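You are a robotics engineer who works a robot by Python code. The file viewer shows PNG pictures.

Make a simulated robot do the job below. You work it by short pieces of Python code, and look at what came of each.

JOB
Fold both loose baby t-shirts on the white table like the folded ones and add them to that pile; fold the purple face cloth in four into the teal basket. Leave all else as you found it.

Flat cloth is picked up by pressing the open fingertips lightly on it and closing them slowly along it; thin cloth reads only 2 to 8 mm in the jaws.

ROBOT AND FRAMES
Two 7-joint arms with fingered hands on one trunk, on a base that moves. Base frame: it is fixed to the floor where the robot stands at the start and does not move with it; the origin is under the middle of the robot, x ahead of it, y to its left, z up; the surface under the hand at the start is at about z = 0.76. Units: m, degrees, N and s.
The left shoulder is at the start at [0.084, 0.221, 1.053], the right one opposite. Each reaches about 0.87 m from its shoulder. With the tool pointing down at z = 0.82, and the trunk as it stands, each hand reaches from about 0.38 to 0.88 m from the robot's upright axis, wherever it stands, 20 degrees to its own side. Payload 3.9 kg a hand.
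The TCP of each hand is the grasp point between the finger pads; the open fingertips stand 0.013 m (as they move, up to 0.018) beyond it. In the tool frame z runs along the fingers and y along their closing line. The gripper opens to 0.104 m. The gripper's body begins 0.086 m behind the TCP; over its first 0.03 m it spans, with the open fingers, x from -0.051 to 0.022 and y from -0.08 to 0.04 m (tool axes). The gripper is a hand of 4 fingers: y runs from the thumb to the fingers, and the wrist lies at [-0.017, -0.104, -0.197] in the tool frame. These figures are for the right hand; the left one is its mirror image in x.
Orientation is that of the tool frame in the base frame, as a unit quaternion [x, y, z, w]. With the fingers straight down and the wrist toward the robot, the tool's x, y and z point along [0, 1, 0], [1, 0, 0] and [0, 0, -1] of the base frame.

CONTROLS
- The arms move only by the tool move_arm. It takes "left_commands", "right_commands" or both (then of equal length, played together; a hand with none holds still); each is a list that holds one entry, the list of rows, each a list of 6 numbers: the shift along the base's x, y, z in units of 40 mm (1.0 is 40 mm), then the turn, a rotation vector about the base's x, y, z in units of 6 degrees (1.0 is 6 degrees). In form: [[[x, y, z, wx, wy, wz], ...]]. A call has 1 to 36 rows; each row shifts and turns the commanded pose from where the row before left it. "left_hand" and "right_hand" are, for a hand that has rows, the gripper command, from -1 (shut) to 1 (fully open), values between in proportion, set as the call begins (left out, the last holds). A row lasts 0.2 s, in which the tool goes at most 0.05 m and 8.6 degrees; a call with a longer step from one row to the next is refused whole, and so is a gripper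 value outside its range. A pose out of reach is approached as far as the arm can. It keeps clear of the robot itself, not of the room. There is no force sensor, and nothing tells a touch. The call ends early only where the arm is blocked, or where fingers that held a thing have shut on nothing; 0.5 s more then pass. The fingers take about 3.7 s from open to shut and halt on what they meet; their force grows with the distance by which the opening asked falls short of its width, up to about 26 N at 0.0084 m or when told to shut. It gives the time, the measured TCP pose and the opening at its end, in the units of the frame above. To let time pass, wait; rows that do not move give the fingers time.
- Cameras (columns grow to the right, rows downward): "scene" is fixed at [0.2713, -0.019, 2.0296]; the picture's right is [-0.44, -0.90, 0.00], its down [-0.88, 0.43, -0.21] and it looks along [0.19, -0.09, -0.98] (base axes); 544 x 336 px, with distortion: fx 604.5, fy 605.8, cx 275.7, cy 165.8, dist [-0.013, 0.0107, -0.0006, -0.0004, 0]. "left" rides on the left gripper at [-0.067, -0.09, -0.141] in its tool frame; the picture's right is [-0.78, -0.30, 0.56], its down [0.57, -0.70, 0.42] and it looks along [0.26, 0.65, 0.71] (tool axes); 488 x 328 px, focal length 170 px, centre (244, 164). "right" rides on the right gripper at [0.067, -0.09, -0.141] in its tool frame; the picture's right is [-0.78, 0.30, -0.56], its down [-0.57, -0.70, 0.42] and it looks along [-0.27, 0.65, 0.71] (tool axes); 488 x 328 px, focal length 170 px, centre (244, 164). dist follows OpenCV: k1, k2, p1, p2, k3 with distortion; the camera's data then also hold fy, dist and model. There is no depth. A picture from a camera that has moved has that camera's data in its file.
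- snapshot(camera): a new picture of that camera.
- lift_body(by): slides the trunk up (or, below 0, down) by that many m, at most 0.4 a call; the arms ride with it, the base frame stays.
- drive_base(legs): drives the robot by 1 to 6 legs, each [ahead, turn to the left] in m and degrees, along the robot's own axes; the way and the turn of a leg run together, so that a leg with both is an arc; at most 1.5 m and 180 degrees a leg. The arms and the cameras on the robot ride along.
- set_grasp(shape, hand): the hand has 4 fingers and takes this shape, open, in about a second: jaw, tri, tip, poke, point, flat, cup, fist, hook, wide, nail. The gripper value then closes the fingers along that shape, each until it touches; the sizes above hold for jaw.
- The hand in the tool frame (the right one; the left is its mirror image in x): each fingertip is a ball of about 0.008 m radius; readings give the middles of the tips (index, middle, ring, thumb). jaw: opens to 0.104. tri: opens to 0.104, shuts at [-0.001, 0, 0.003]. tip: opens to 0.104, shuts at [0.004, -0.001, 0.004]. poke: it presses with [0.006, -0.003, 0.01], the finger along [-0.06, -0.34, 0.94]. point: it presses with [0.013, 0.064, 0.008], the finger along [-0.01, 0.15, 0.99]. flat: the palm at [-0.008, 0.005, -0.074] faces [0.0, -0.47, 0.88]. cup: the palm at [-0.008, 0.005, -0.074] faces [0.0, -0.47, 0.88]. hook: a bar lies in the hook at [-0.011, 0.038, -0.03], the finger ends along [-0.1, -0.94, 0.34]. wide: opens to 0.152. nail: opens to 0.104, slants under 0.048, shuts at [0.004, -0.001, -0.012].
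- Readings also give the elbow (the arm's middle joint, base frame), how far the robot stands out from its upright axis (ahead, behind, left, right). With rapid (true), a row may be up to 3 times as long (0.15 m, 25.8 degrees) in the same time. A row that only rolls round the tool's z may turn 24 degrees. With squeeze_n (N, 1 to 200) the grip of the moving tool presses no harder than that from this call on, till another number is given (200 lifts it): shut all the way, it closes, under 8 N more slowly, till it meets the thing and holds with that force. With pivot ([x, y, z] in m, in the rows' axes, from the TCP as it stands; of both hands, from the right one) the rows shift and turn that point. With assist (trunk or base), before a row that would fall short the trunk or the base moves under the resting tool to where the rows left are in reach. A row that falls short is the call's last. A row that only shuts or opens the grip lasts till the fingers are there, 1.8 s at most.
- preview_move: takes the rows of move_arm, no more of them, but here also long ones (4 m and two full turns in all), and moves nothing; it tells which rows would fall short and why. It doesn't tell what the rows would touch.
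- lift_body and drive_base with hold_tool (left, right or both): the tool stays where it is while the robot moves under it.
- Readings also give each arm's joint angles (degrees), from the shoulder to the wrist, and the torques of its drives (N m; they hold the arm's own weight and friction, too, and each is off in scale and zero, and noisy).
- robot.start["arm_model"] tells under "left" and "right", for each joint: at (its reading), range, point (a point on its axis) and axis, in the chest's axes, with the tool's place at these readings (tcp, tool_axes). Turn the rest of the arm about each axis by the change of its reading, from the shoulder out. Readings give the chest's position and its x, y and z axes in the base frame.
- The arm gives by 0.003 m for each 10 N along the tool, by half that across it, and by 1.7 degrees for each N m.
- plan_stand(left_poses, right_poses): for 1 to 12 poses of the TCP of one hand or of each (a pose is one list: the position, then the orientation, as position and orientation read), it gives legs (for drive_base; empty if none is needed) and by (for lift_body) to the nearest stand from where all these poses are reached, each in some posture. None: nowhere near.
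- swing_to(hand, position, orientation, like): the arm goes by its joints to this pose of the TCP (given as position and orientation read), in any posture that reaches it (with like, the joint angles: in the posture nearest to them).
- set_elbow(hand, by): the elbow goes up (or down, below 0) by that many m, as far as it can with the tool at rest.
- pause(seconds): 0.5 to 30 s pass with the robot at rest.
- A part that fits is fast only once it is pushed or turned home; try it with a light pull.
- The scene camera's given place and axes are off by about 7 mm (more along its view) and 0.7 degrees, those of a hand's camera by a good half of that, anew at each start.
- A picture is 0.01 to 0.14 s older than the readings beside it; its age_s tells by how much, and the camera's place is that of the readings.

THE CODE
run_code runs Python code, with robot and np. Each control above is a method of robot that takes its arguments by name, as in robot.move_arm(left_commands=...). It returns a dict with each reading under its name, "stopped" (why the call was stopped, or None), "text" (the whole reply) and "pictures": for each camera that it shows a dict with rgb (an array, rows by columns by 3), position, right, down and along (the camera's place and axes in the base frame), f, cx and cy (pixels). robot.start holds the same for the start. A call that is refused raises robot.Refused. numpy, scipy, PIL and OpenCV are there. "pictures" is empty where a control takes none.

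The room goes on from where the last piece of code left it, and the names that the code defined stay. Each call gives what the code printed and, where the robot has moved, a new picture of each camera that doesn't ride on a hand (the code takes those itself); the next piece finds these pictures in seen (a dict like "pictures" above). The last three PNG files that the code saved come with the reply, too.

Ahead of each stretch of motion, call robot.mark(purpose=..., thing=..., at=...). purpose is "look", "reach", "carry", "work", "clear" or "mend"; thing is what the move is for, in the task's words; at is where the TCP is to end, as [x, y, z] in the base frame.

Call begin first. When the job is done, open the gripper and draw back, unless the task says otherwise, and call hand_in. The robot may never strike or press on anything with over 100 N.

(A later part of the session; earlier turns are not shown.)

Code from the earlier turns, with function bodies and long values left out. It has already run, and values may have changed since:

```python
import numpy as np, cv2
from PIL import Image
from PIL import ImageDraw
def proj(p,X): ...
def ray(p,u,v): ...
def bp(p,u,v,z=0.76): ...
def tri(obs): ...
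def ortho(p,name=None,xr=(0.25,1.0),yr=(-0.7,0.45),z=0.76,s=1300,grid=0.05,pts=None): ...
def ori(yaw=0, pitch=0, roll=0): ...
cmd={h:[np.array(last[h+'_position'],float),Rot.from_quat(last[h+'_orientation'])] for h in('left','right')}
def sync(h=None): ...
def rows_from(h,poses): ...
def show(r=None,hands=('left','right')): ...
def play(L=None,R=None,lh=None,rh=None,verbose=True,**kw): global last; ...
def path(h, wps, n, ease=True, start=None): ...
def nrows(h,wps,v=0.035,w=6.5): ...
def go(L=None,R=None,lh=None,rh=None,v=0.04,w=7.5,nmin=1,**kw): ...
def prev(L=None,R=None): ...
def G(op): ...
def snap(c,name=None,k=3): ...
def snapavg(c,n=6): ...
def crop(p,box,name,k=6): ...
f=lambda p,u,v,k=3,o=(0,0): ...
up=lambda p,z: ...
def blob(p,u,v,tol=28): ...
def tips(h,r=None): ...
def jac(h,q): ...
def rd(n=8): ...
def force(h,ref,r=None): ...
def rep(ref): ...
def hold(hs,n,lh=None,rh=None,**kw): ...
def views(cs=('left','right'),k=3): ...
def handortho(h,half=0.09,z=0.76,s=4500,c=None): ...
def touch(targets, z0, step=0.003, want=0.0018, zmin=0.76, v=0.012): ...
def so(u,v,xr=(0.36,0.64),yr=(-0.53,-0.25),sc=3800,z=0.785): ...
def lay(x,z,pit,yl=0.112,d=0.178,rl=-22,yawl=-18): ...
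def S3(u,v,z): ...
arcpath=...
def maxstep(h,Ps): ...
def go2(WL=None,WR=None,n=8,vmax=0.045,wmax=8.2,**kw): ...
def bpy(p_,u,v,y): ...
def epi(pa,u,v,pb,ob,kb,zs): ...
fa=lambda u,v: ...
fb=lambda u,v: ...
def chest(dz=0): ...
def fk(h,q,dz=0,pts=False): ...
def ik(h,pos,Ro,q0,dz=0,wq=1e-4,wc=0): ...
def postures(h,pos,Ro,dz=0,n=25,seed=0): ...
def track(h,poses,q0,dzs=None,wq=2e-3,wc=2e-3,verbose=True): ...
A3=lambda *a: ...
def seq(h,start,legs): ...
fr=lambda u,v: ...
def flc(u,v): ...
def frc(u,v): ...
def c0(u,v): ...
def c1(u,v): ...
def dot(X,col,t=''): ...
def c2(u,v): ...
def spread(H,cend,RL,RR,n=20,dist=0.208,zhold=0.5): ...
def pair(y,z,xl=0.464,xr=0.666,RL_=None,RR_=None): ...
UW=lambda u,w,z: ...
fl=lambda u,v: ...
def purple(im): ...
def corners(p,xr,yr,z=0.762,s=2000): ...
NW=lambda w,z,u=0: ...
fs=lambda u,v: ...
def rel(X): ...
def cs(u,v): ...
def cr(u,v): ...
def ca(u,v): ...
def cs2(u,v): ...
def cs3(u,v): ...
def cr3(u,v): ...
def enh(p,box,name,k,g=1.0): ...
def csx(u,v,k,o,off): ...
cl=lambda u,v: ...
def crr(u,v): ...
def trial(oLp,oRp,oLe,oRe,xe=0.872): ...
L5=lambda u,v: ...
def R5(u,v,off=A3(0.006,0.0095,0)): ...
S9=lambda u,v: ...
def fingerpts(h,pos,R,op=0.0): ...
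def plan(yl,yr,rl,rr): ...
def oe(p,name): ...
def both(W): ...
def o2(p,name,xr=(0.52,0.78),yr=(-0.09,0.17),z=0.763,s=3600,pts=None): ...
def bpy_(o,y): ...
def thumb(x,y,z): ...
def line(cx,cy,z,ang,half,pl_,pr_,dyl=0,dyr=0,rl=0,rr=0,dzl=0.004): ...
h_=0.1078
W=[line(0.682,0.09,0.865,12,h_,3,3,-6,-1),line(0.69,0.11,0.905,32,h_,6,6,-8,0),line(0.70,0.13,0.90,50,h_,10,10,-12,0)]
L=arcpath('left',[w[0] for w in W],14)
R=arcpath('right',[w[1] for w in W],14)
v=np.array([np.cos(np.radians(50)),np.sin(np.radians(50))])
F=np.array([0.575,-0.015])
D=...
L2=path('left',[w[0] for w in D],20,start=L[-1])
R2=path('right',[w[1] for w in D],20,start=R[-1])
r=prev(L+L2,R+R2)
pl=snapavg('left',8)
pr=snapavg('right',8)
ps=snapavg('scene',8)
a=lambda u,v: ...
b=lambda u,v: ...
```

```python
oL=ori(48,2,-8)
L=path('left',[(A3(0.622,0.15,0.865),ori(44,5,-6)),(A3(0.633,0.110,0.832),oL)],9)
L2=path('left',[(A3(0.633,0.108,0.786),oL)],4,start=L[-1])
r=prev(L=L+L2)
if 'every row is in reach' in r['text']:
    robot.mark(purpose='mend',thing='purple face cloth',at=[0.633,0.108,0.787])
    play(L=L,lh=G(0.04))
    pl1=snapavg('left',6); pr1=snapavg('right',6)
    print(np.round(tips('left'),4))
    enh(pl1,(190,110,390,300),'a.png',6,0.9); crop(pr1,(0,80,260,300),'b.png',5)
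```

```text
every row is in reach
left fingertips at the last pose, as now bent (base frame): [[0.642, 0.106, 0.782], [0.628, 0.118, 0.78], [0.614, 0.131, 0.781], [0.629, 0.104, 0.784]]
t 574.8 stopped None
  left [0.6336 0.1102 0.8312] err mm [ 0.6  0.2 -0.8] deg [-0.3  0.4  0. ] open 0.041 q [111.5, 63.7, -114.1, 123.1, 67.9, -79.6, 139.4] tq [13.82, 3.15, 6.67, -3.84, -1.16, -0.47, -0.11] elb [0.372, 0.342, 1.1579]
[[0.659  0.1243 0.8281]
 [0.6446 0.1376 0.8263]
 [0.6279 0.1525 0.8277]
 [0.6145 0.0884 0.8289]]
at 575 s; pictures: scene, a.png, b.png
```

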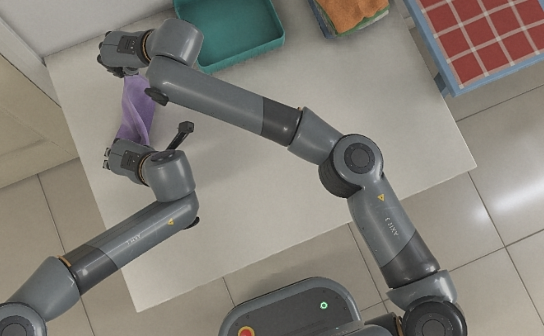

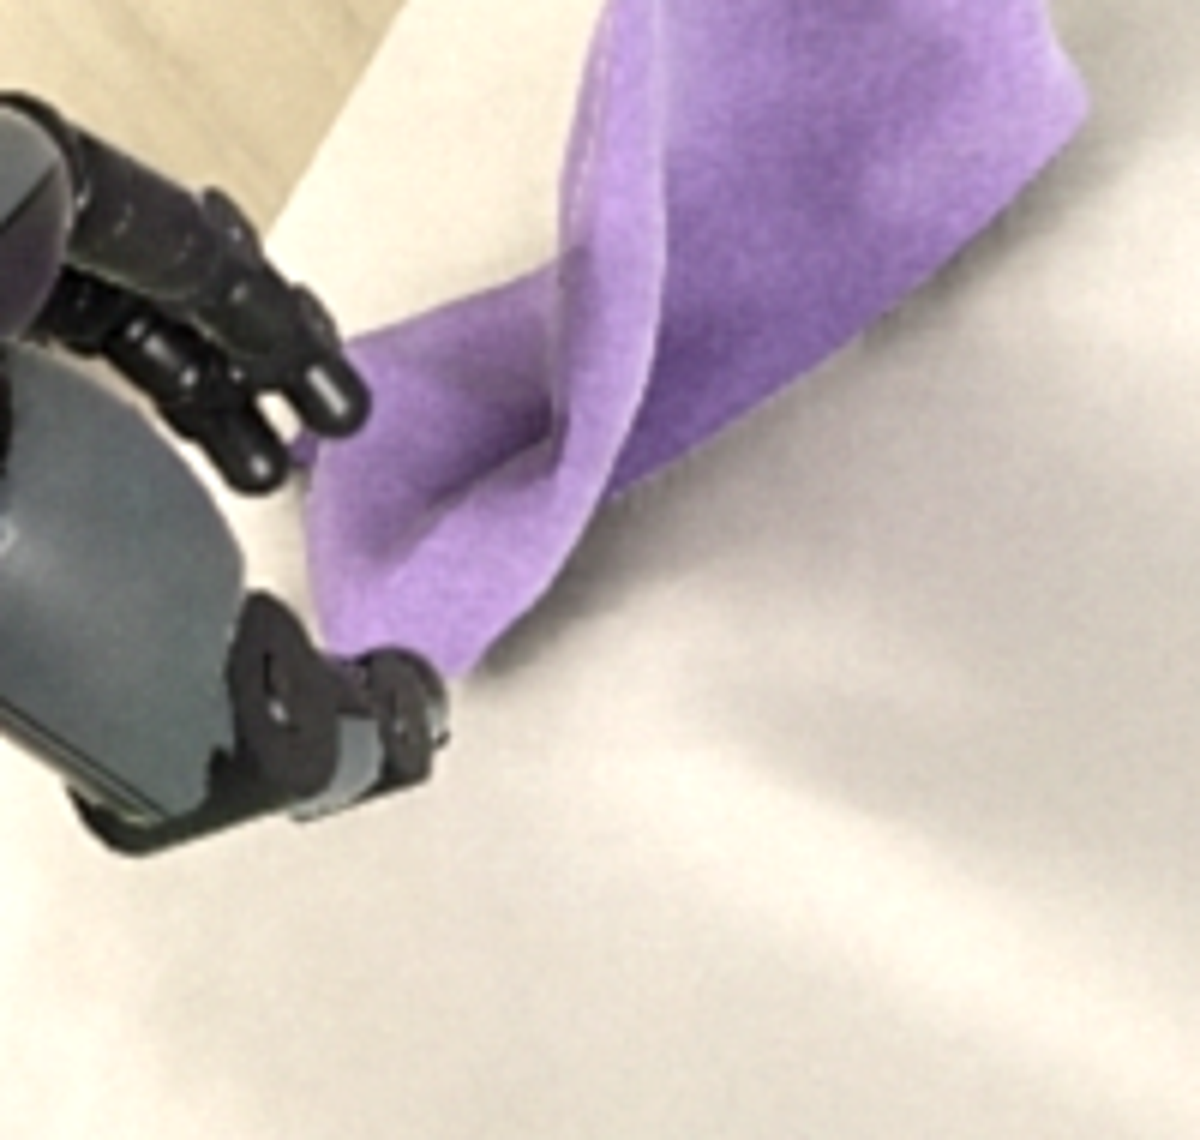

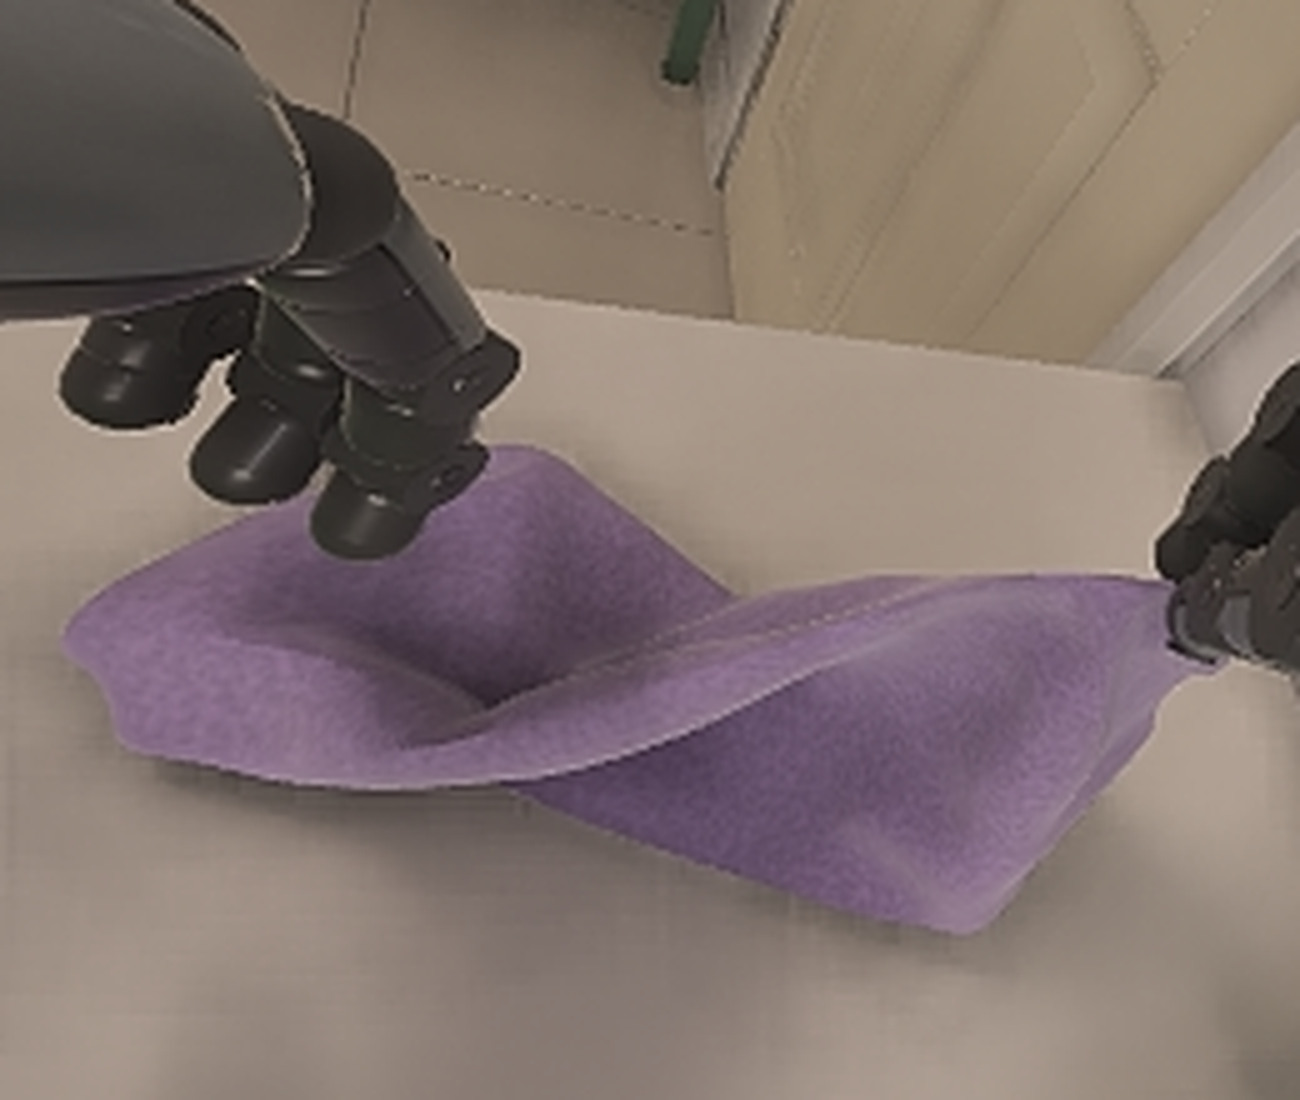

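```python
a0=lambda u,v:f(pl,u,v,8,(295,130)); a1=lambda u,v:f(pl1,u,v,6,(190,110)); b=lambda u,v:f(pr,u,v,7,(0,150))
for n,o in dict(cor=[a0(645,905),a1(462,678)],val=[a0(700,505),a1(555,440)],ridge=[a0(560,645),a1(445,495)],c1=[f(pl,1386,372),a1(1088,108)],dark=[a0(690,490),a1(550,425)]).items():
    X,e=tri(o); print(n,np.round(X,4),e)
# where the fingertips would land, drawn into both pictures
def drawpts(p,box,k,name,pts,g=0.9):
    enh(p,box,name,k,g); im=Image.open(name); d=ImageDraw.Draw(im)
    for q in pts:
        uv=proj(p,np.array(q)); x=(uv[0]+0.5-box[0])*k; y=(uv[1]+0.5-box[1])*k
        d.ellipse([x-7,y-7,x+7,y+7],outline=(255,255,0),width=2)
    im.save(name)
T=tips('left')+[0,0,-0.045]
drawpts(pl,(295,130,435,260),8,'a.png',T); drawpts(pl1,(190,110,390,300),6,'b.png',T); drawpts(pr,(0,150,170,260),7,'c.png',T)
```

```text
cor [0.6268 0.1047 0.7697] [array([0.3, 0.7]), array([ 0. , -0.7])]
val [0.6758 0.0943 0.7968] [array([0.8, 2.2]), array([ 0. , -2.1])]
ridge [0.6559 0.1116 0.7955] [array([0. , 0.2]), array([ 0. , -0.1])]
c1 [0.7733 0.0221 0.786 ] [array([0. , 0.1]), array([ 0. , -0.1])]
dark [0.6774 0.0953 0.7991] [array([0.6, 1.9]), array([ 0. , -1.8])]
at 575 s; pictures: a.png, b.png, c.png
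```

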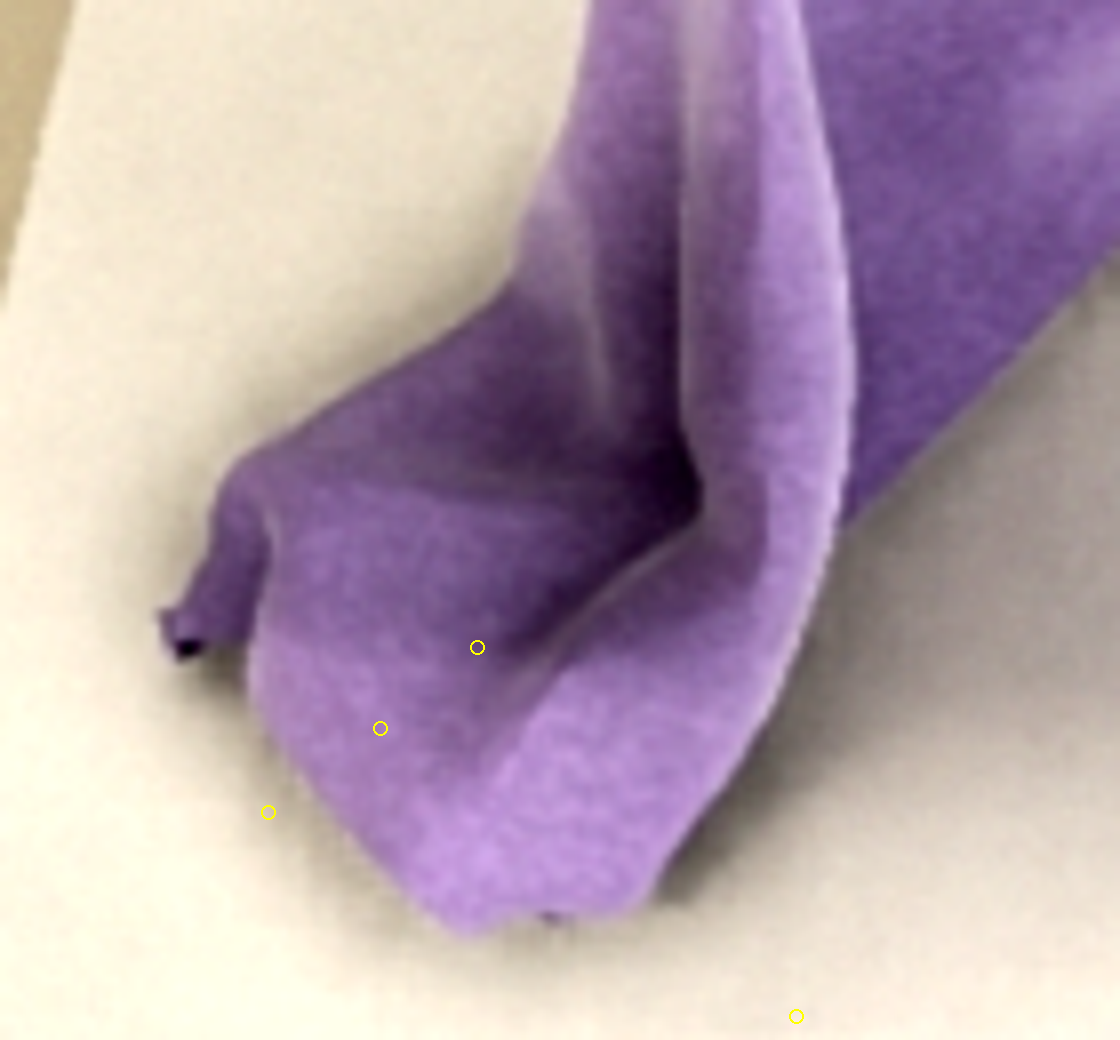

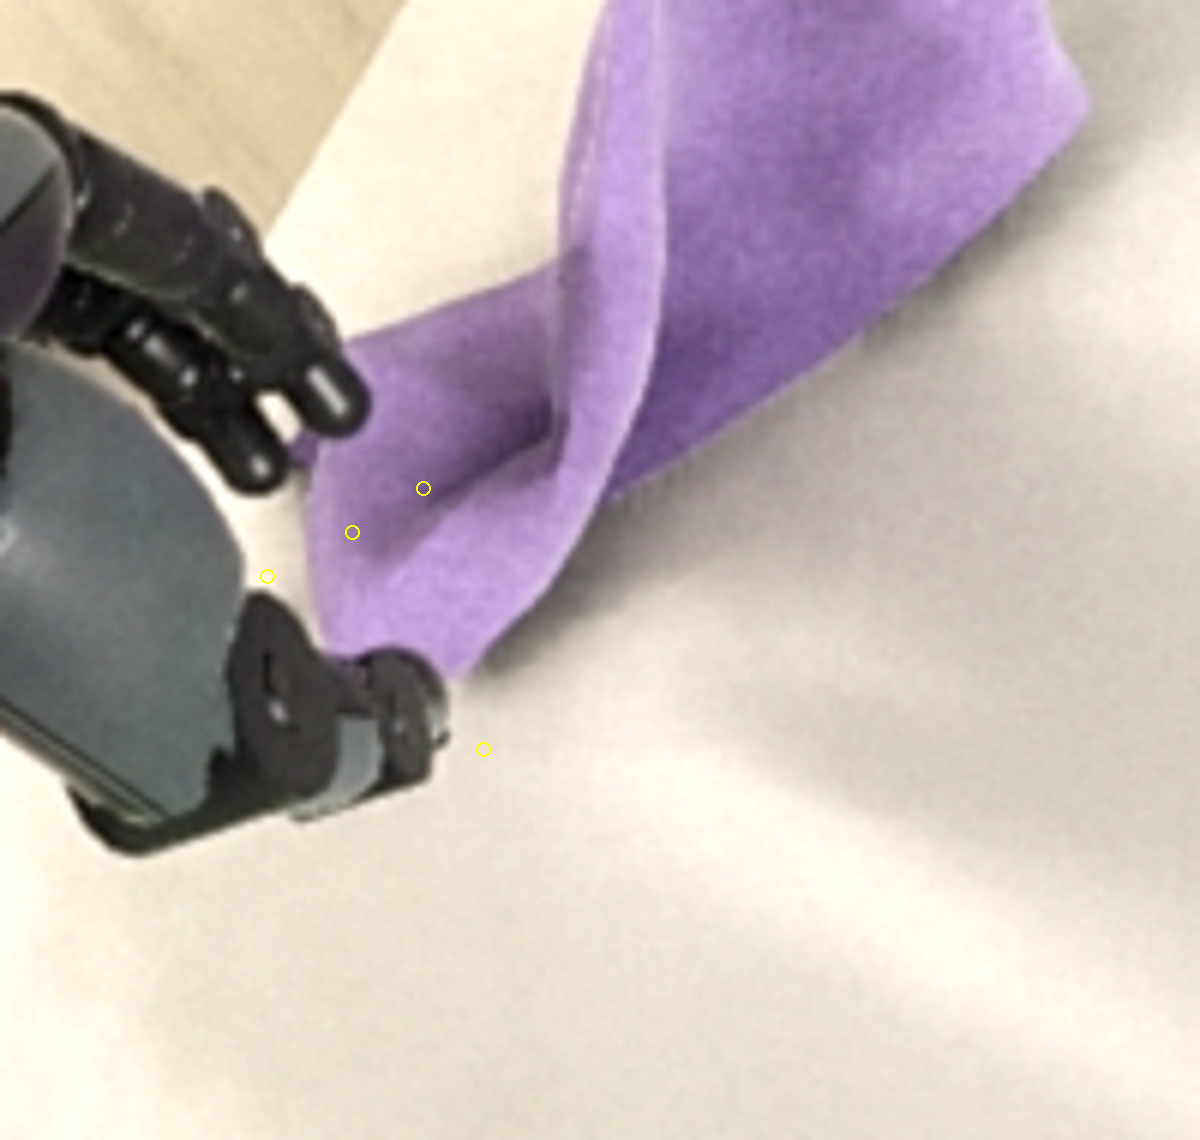

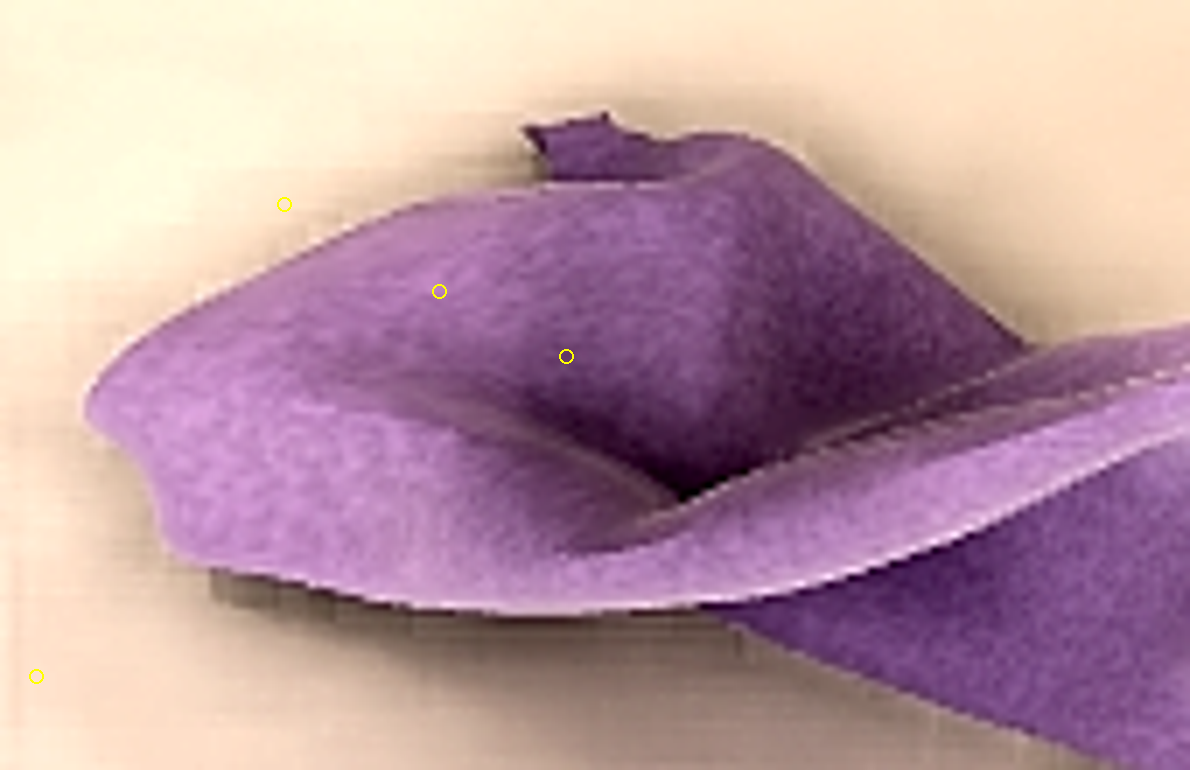

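```python
oL=ori(52,2,-6); p=A3(0.6435,0.1075,0.781)
L=path('left',[(p+[0,0,0.028],oL),(p,oL)],7)
r=prev(L=L)
if 'every row is in reach' in r['text']:
    play(L=L,lh=G(0.037))
    p_a=snapavg('left',3); enh(p_a,(190,110,390,300),'a.png',5,0.9)
    hold('l',2,lh=-1)
    views()
```

```text
every row is in reach
left fingertips at the last pose, as now bent (base frame): [[0.668, 0.123, 0.778], [0.653, 0.136, 0.776], [0.636, 0.149, 0.778], [0.626, 0.085, 0.777]]
t 576.7 stopped None
  left [0.6443 0.1074 0.7798] err mm [ 0.8 -0.1 -1.2] deg [-0.2  0.4  0.1] open 0.038 q [106.5, 56.4, -115.7, 116.6, 67.6, -79.2, 143.9] tq [14.71, 4.83, 6.24, -3.56, -1.22, -0.5, -0.09] elb [0.3969, 0.3161, 1.1359]
t 578.9 stopped None
  left [0.6444 0.1074 0.7801] err mm [ 0.9 -0.1 -0.9] deg [-0.2  0.3  0. ] open 0.0 q [106.5, 56.5, -115.7, 116.6, 67.6, -79.2, 143.8] tq [14.98, 4.44, 6.19, -3.14, -0.96, -0.58, -0.13] elb [0.3969, 0.3161, 1.1359]
at 579 s; pictures: scene, a.png, left.png, right.png
```

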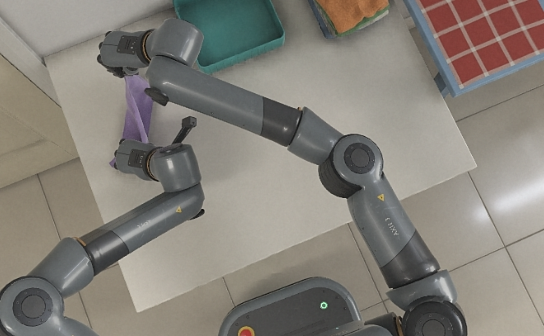

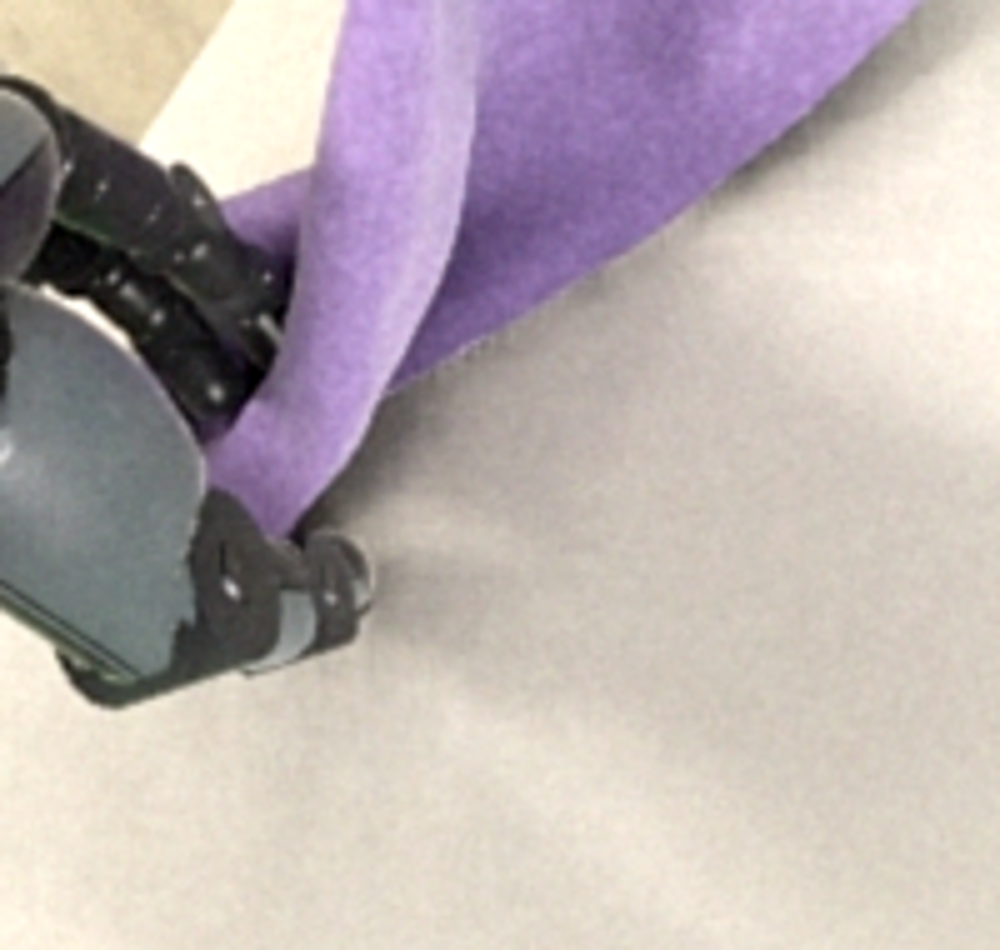

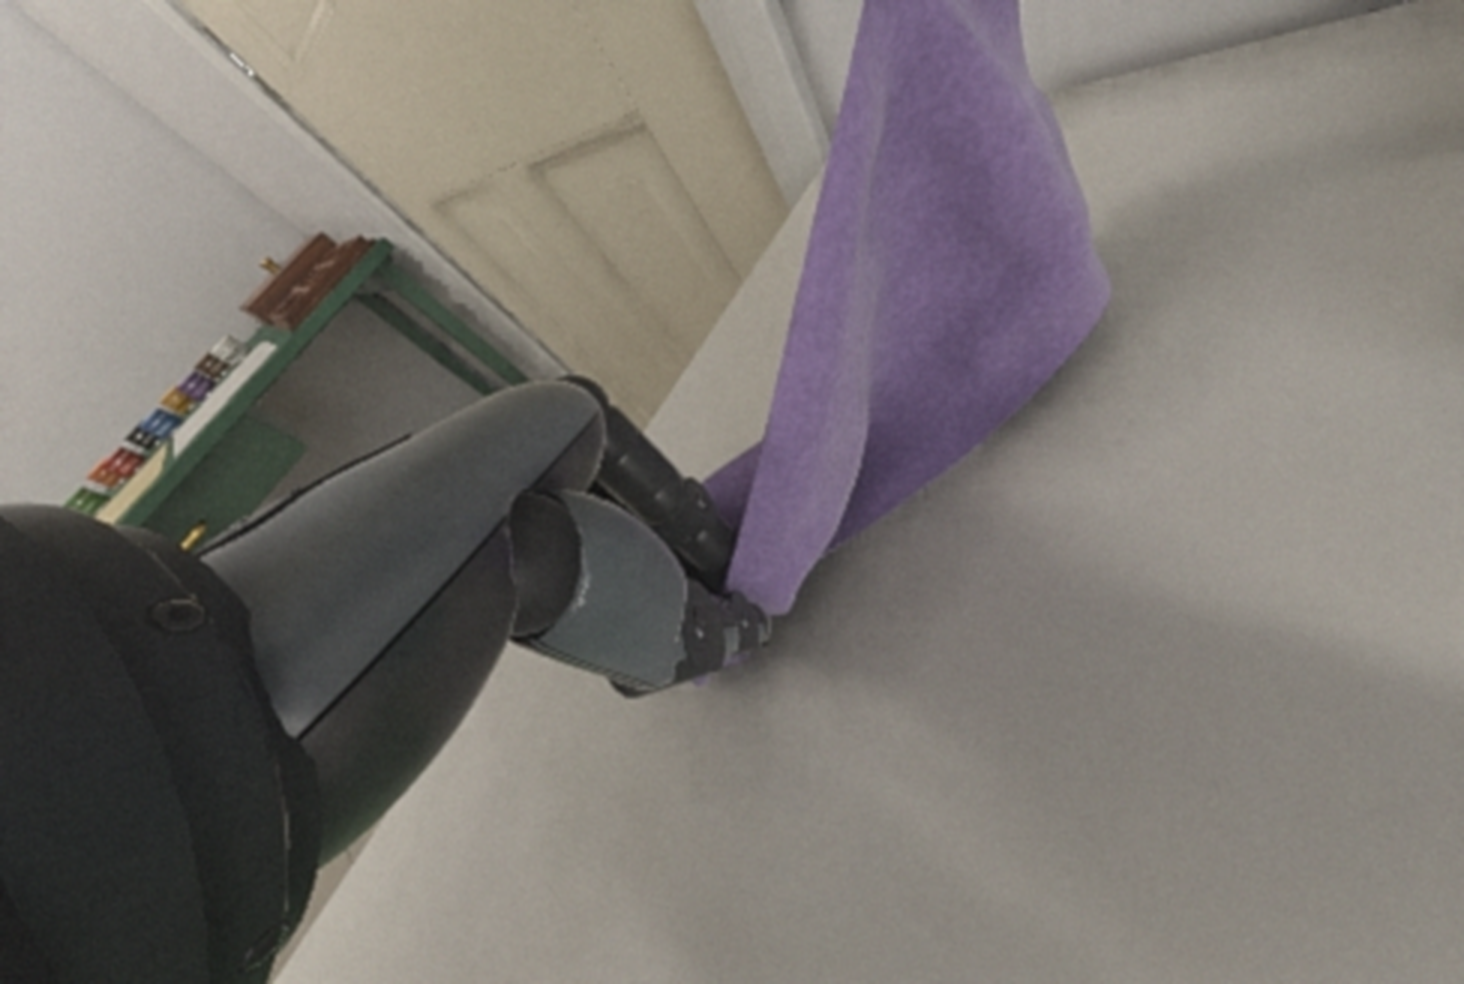

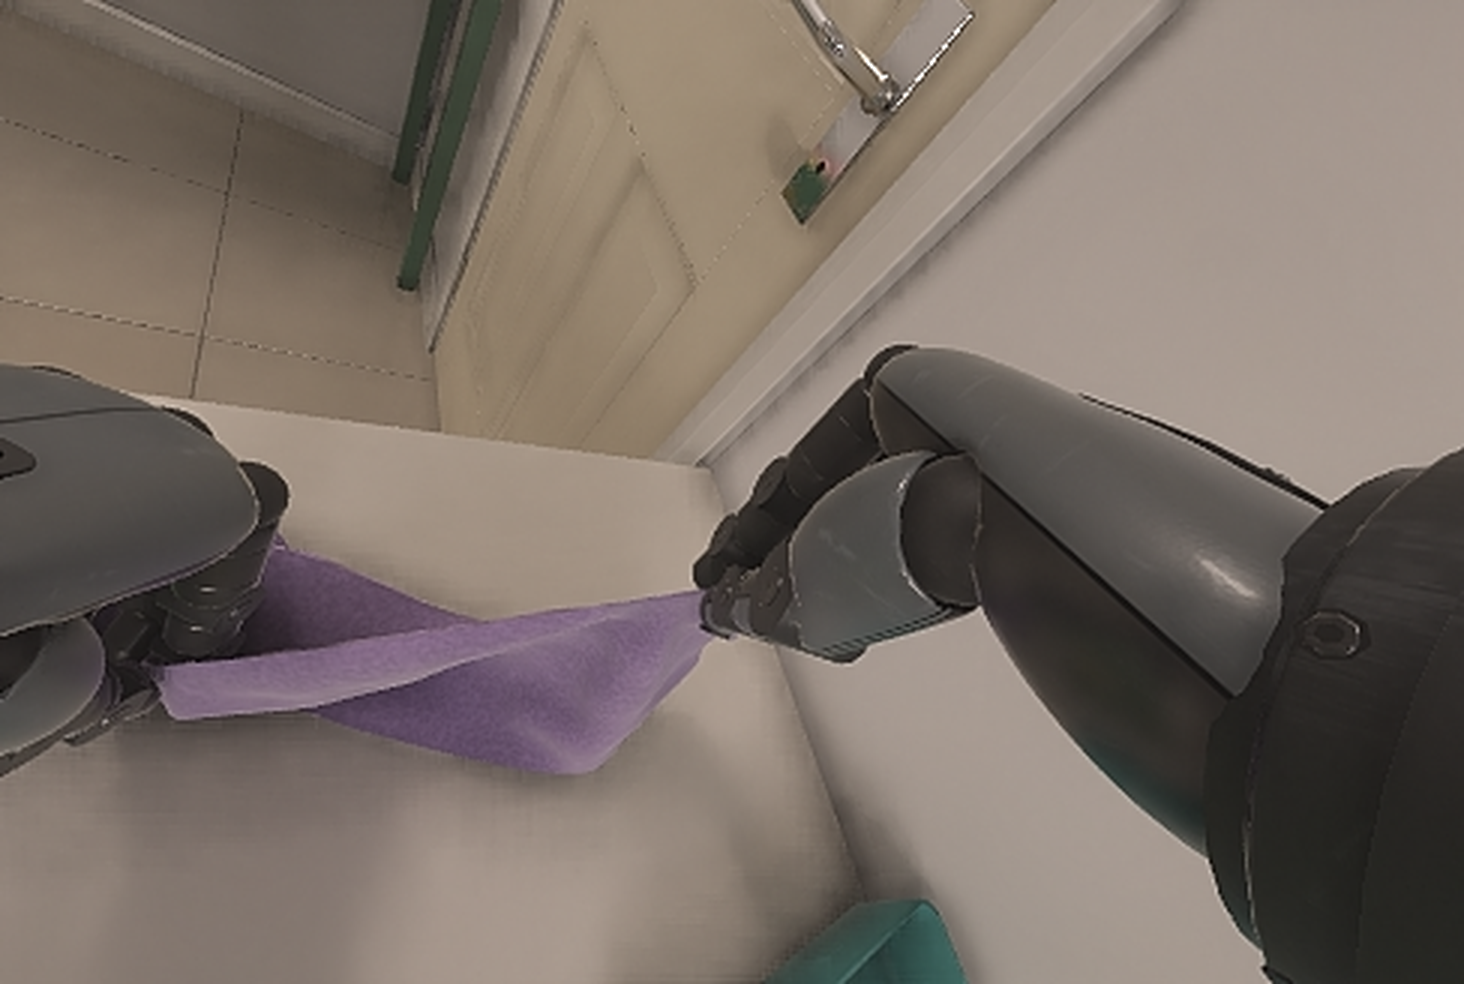

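```python
L=path('left',[(A3(0.643,0.143,0.835),ori(48,5,-4)),(A3(0.6415,0.179,0.905),ori(42,10,0))],10)
r=prev(L=L)
if 'every row is in reach' in r['text']:
    play(L=L); views()
```

```text
every row is in reach
left fingertips at the last pose, as now bent (base frame): [[0.651, 0.178, 0.9], [0.639, 0.191, 0.901], [0.623, 0.201, 0.904], [0.636, 0.175, 0.9]]
t 581.4 stopped None
  left [0.6419 0.179  0.904 ] err mm [ 0.4  0.  -1. ] deg [-0.3  0.4  0.2] open 0.0 q [119.8, 73.1, -117.0, 124.8, 67.2, -84.9, 120.8] tq [13.81, 2.04, 6.74, -4.15, -1.25, -0.62, -0.11] elb [0.3319, 0.3728, 1.181]
at 582 s; pictures: scene, left.png, right.png
```

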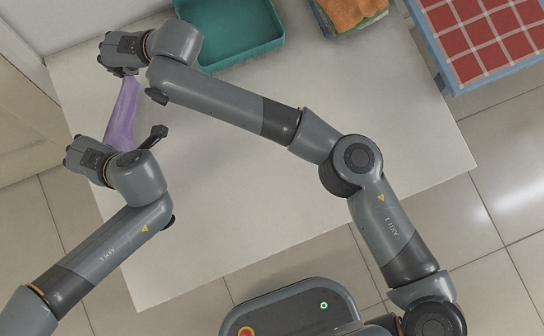

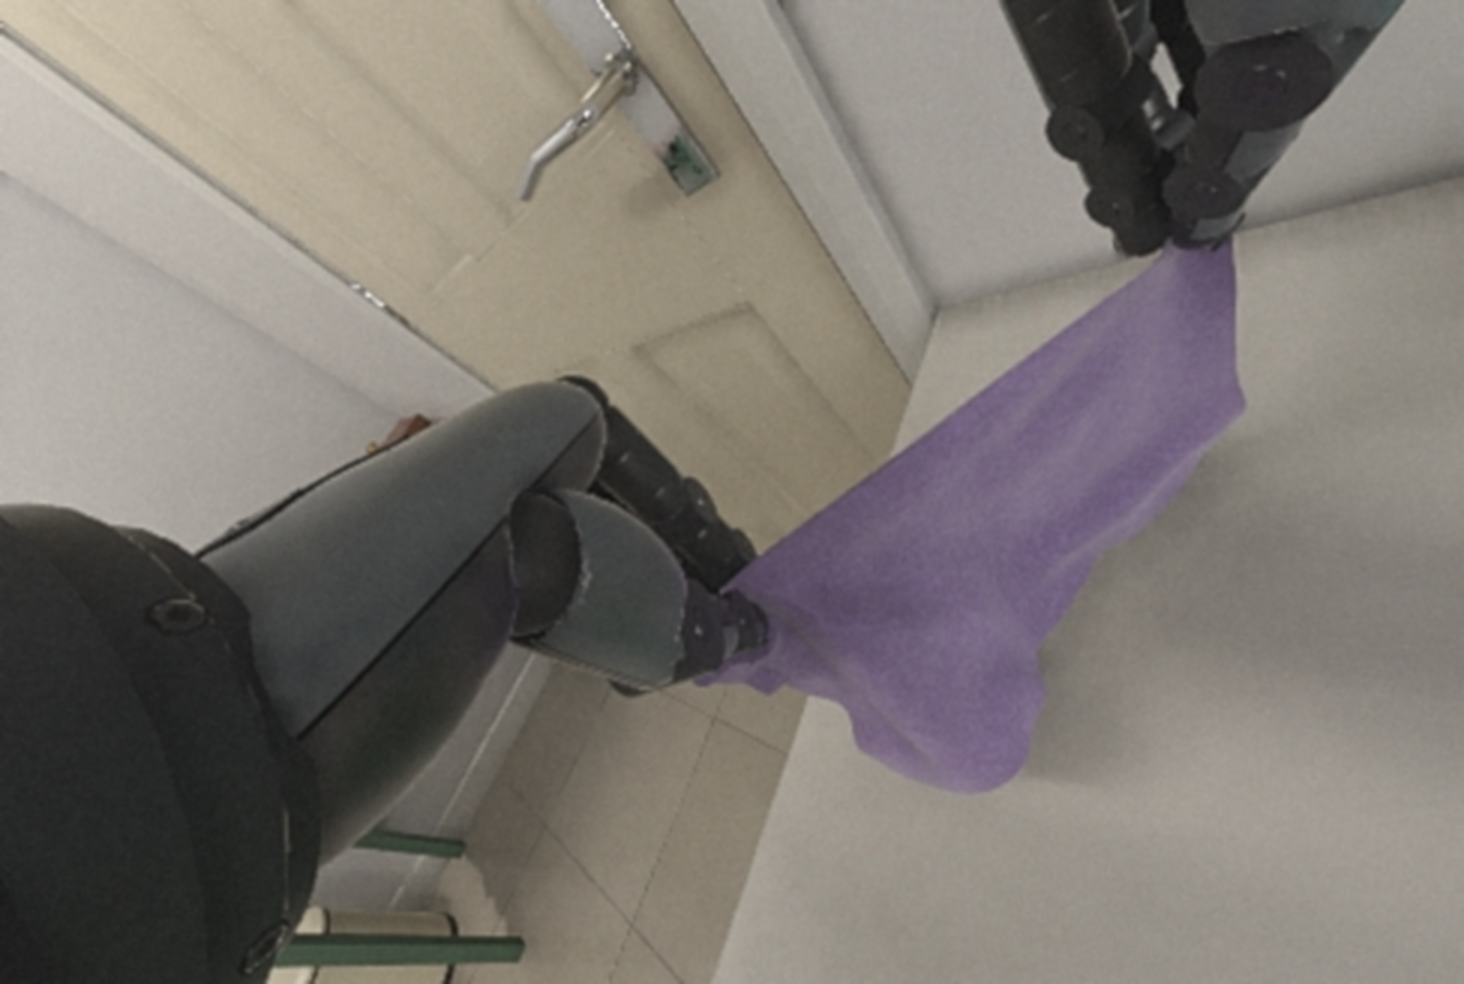

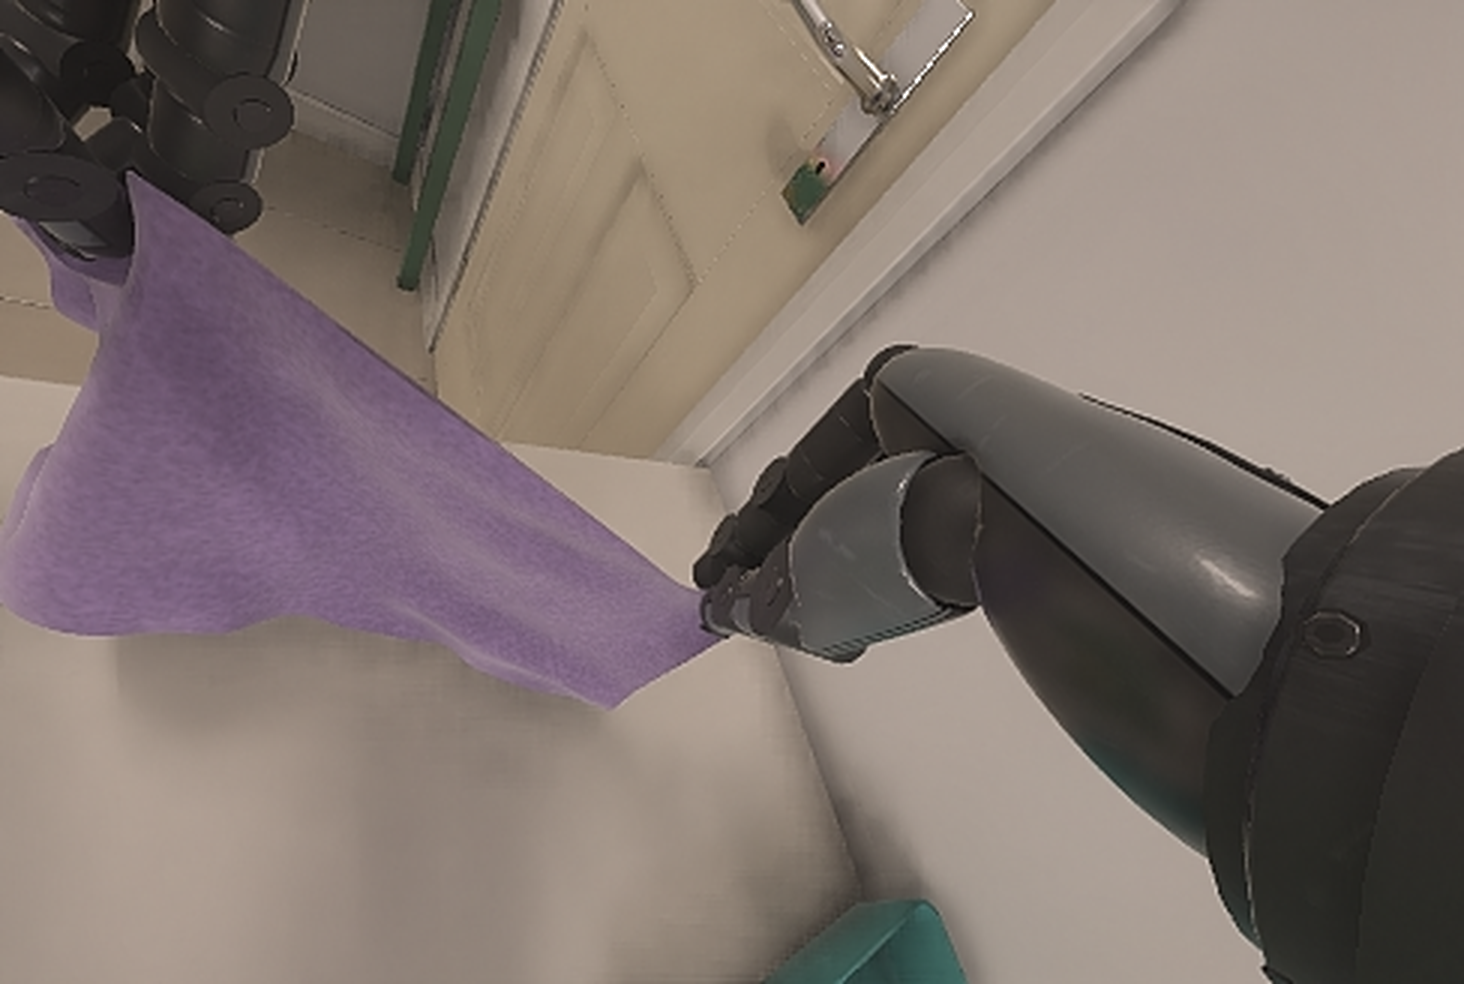

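```python
pl=snapavg('left',8); pr=snapavg('right',8); ps=snapavg('scene',8)
enh(pl,(215,150,395,280),'a.png',7,0.9); enh(pr,(0,40,170,230),'b.png',6,0.9); enh(ps,(85,60,175,175),'c.png',9,0.9)
```

```text
at 582 s; pictures: a.png, b.png, c.png
```

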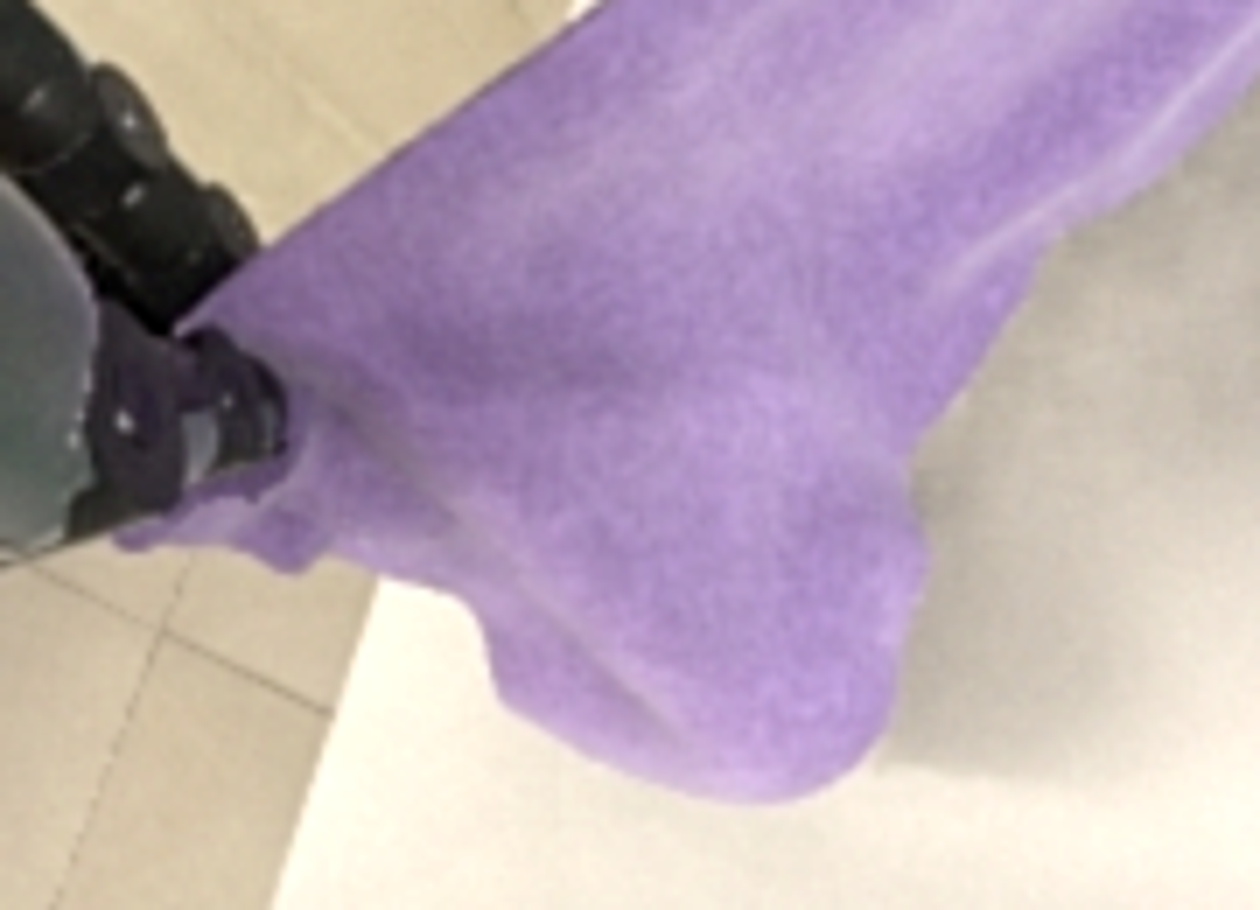

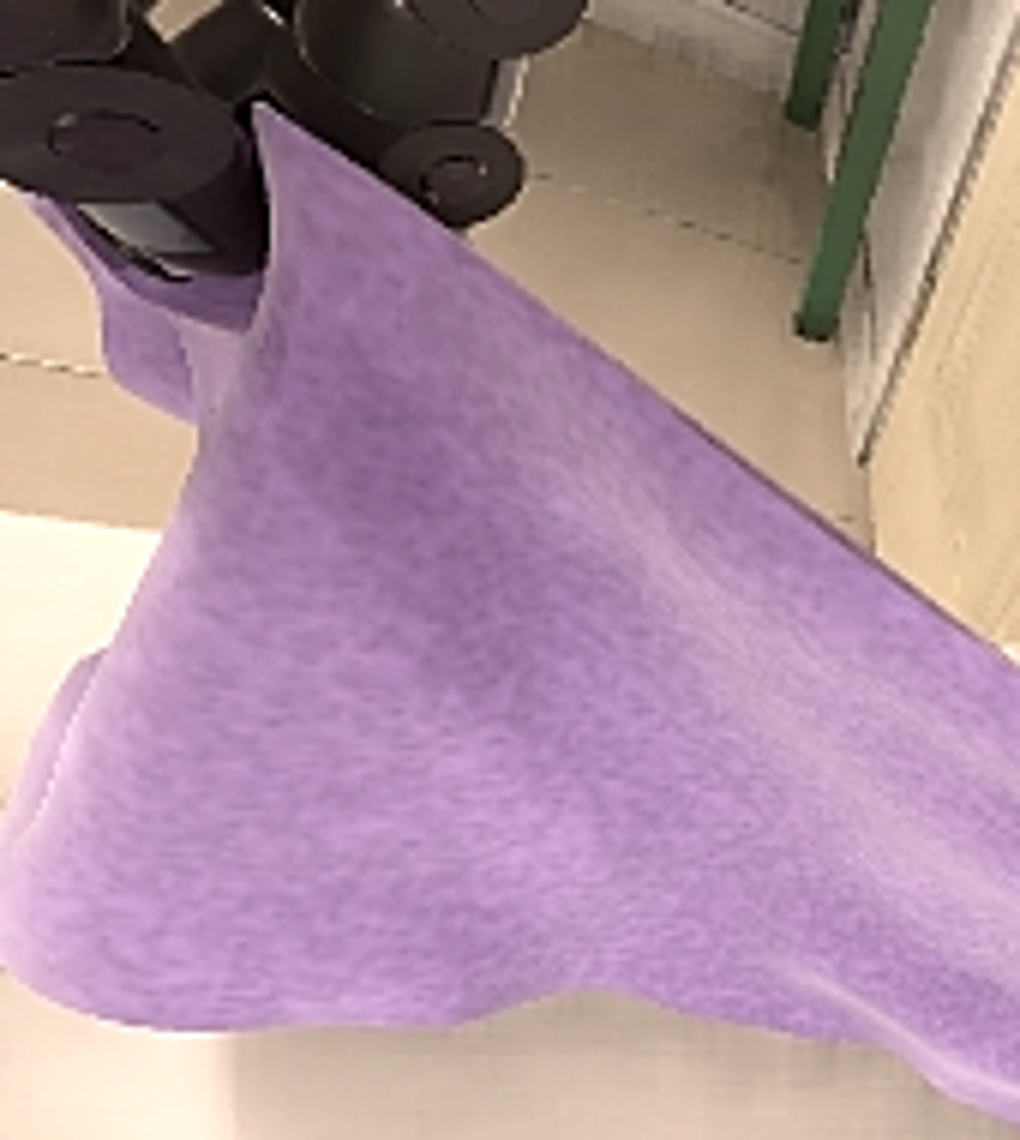

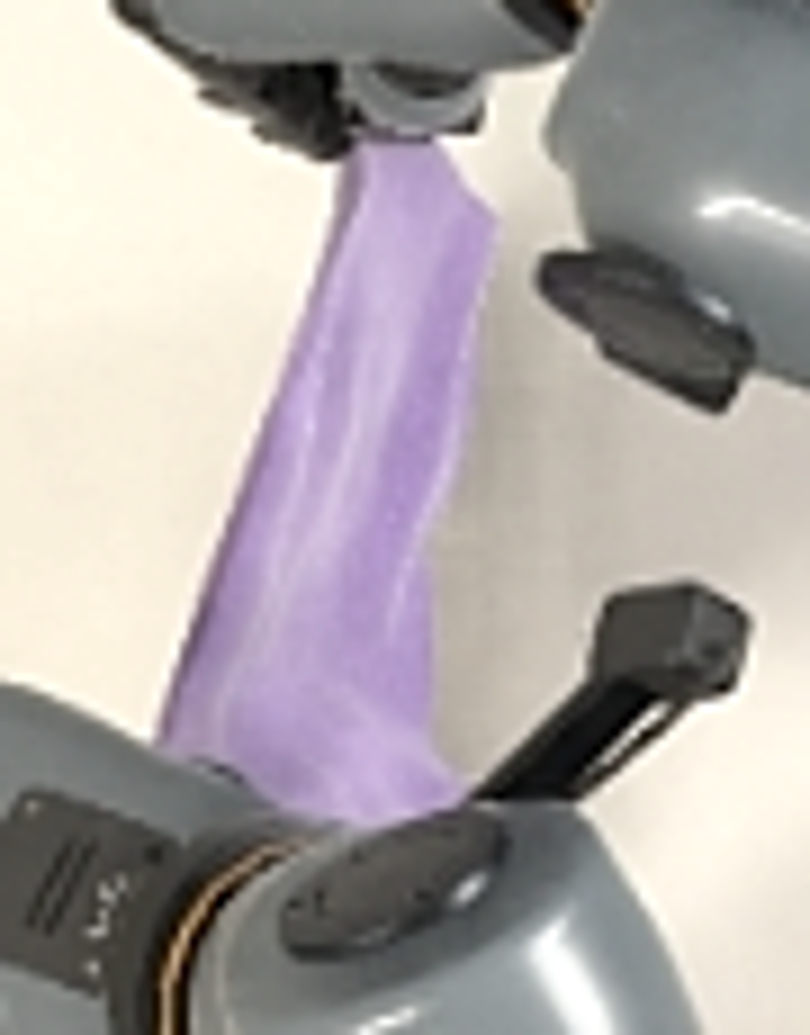

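```python
h_=0.0915
c0_=(cmd['left'][0]+cmd['right'][0])/2; print(c0_)
W=[line(0.708,0.117,0.892,50,h_,10,11,-10,2,24,10)]
L=path('left',[w[0] for w in W],7);R=path('right',[w[1] for w in W],7)
F=np.array([0.585,-0.028])
D=[line(*(F+s*v),z,50,h_,p,p,dy,4,rl,8) for s,z,p,dy,rl in [(0.165,0.870,14,-12,24),(0.125,0.854,18,-12,24),(0.085,0.831,24,-13,22),(0.045,0.804,31,-14,18),(0.02,0.790,35,-15,14),(0.0,0.785,36,-15,10)]]
L2=path('left',[w[0] for w in D],20,start=L[-1]);R2=path('right',[w[1] for w in D],20,start=R[-1])
r=prev(L+L2,R+R2)
if 'every row is in reach' in r['text']:
    robot.mark(purpose='work',thing='purple face cloth',at=list(D[-1][1][0]))
    play(L,R); views()
```

```text
[0.7120398  0.11985375 0.9025    ]
every row is in reach
left fingertips at the last pose, as now bent (base frame): [[0.525, 0.03, 0.786], [0.514, 0.044, 0.79], [0.5, 0.055, 0.794], [0.51, 0.03, 0.781]]
right fingertips at the last pose, as now bent (base frame): [[0.65, -0.079, 0.785], [0.666, -0.088, 0.783], [0.677, -0.104, 0.782], [0.653, -0.09, 0.779]]
t 584.4 stopped None
  left [0.6389 0.1757 0.8947] err mm [ 1.  -0.1 -1.3] deg [-0.3  0.3  0.1] open 0.0 q [119.9, 57.9, -117.8, 112.7, 78.2, -95.1, 104.4] tq [14.92, 4.11, 6.25, -4.66, -1.25, -0.66, -0.06] elb [0.3719, 0.308, 1.1889]
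  right [0.7776 0.0584 0.8927] err mm [-0.5  0.2  0.7] deg [-0.3  0.1 -0.1] open 0.0 q [88.5, 13.2, -52.0, 40.4, 93.6, -57.5, -15.4] tq [22.35, 6.37, 8.15, 3.18, -0.48, 1.03, 0.03] elb [0.403, -0.2131, 1.025]
at 585 s; pictures: scene, left.png, right.png
```

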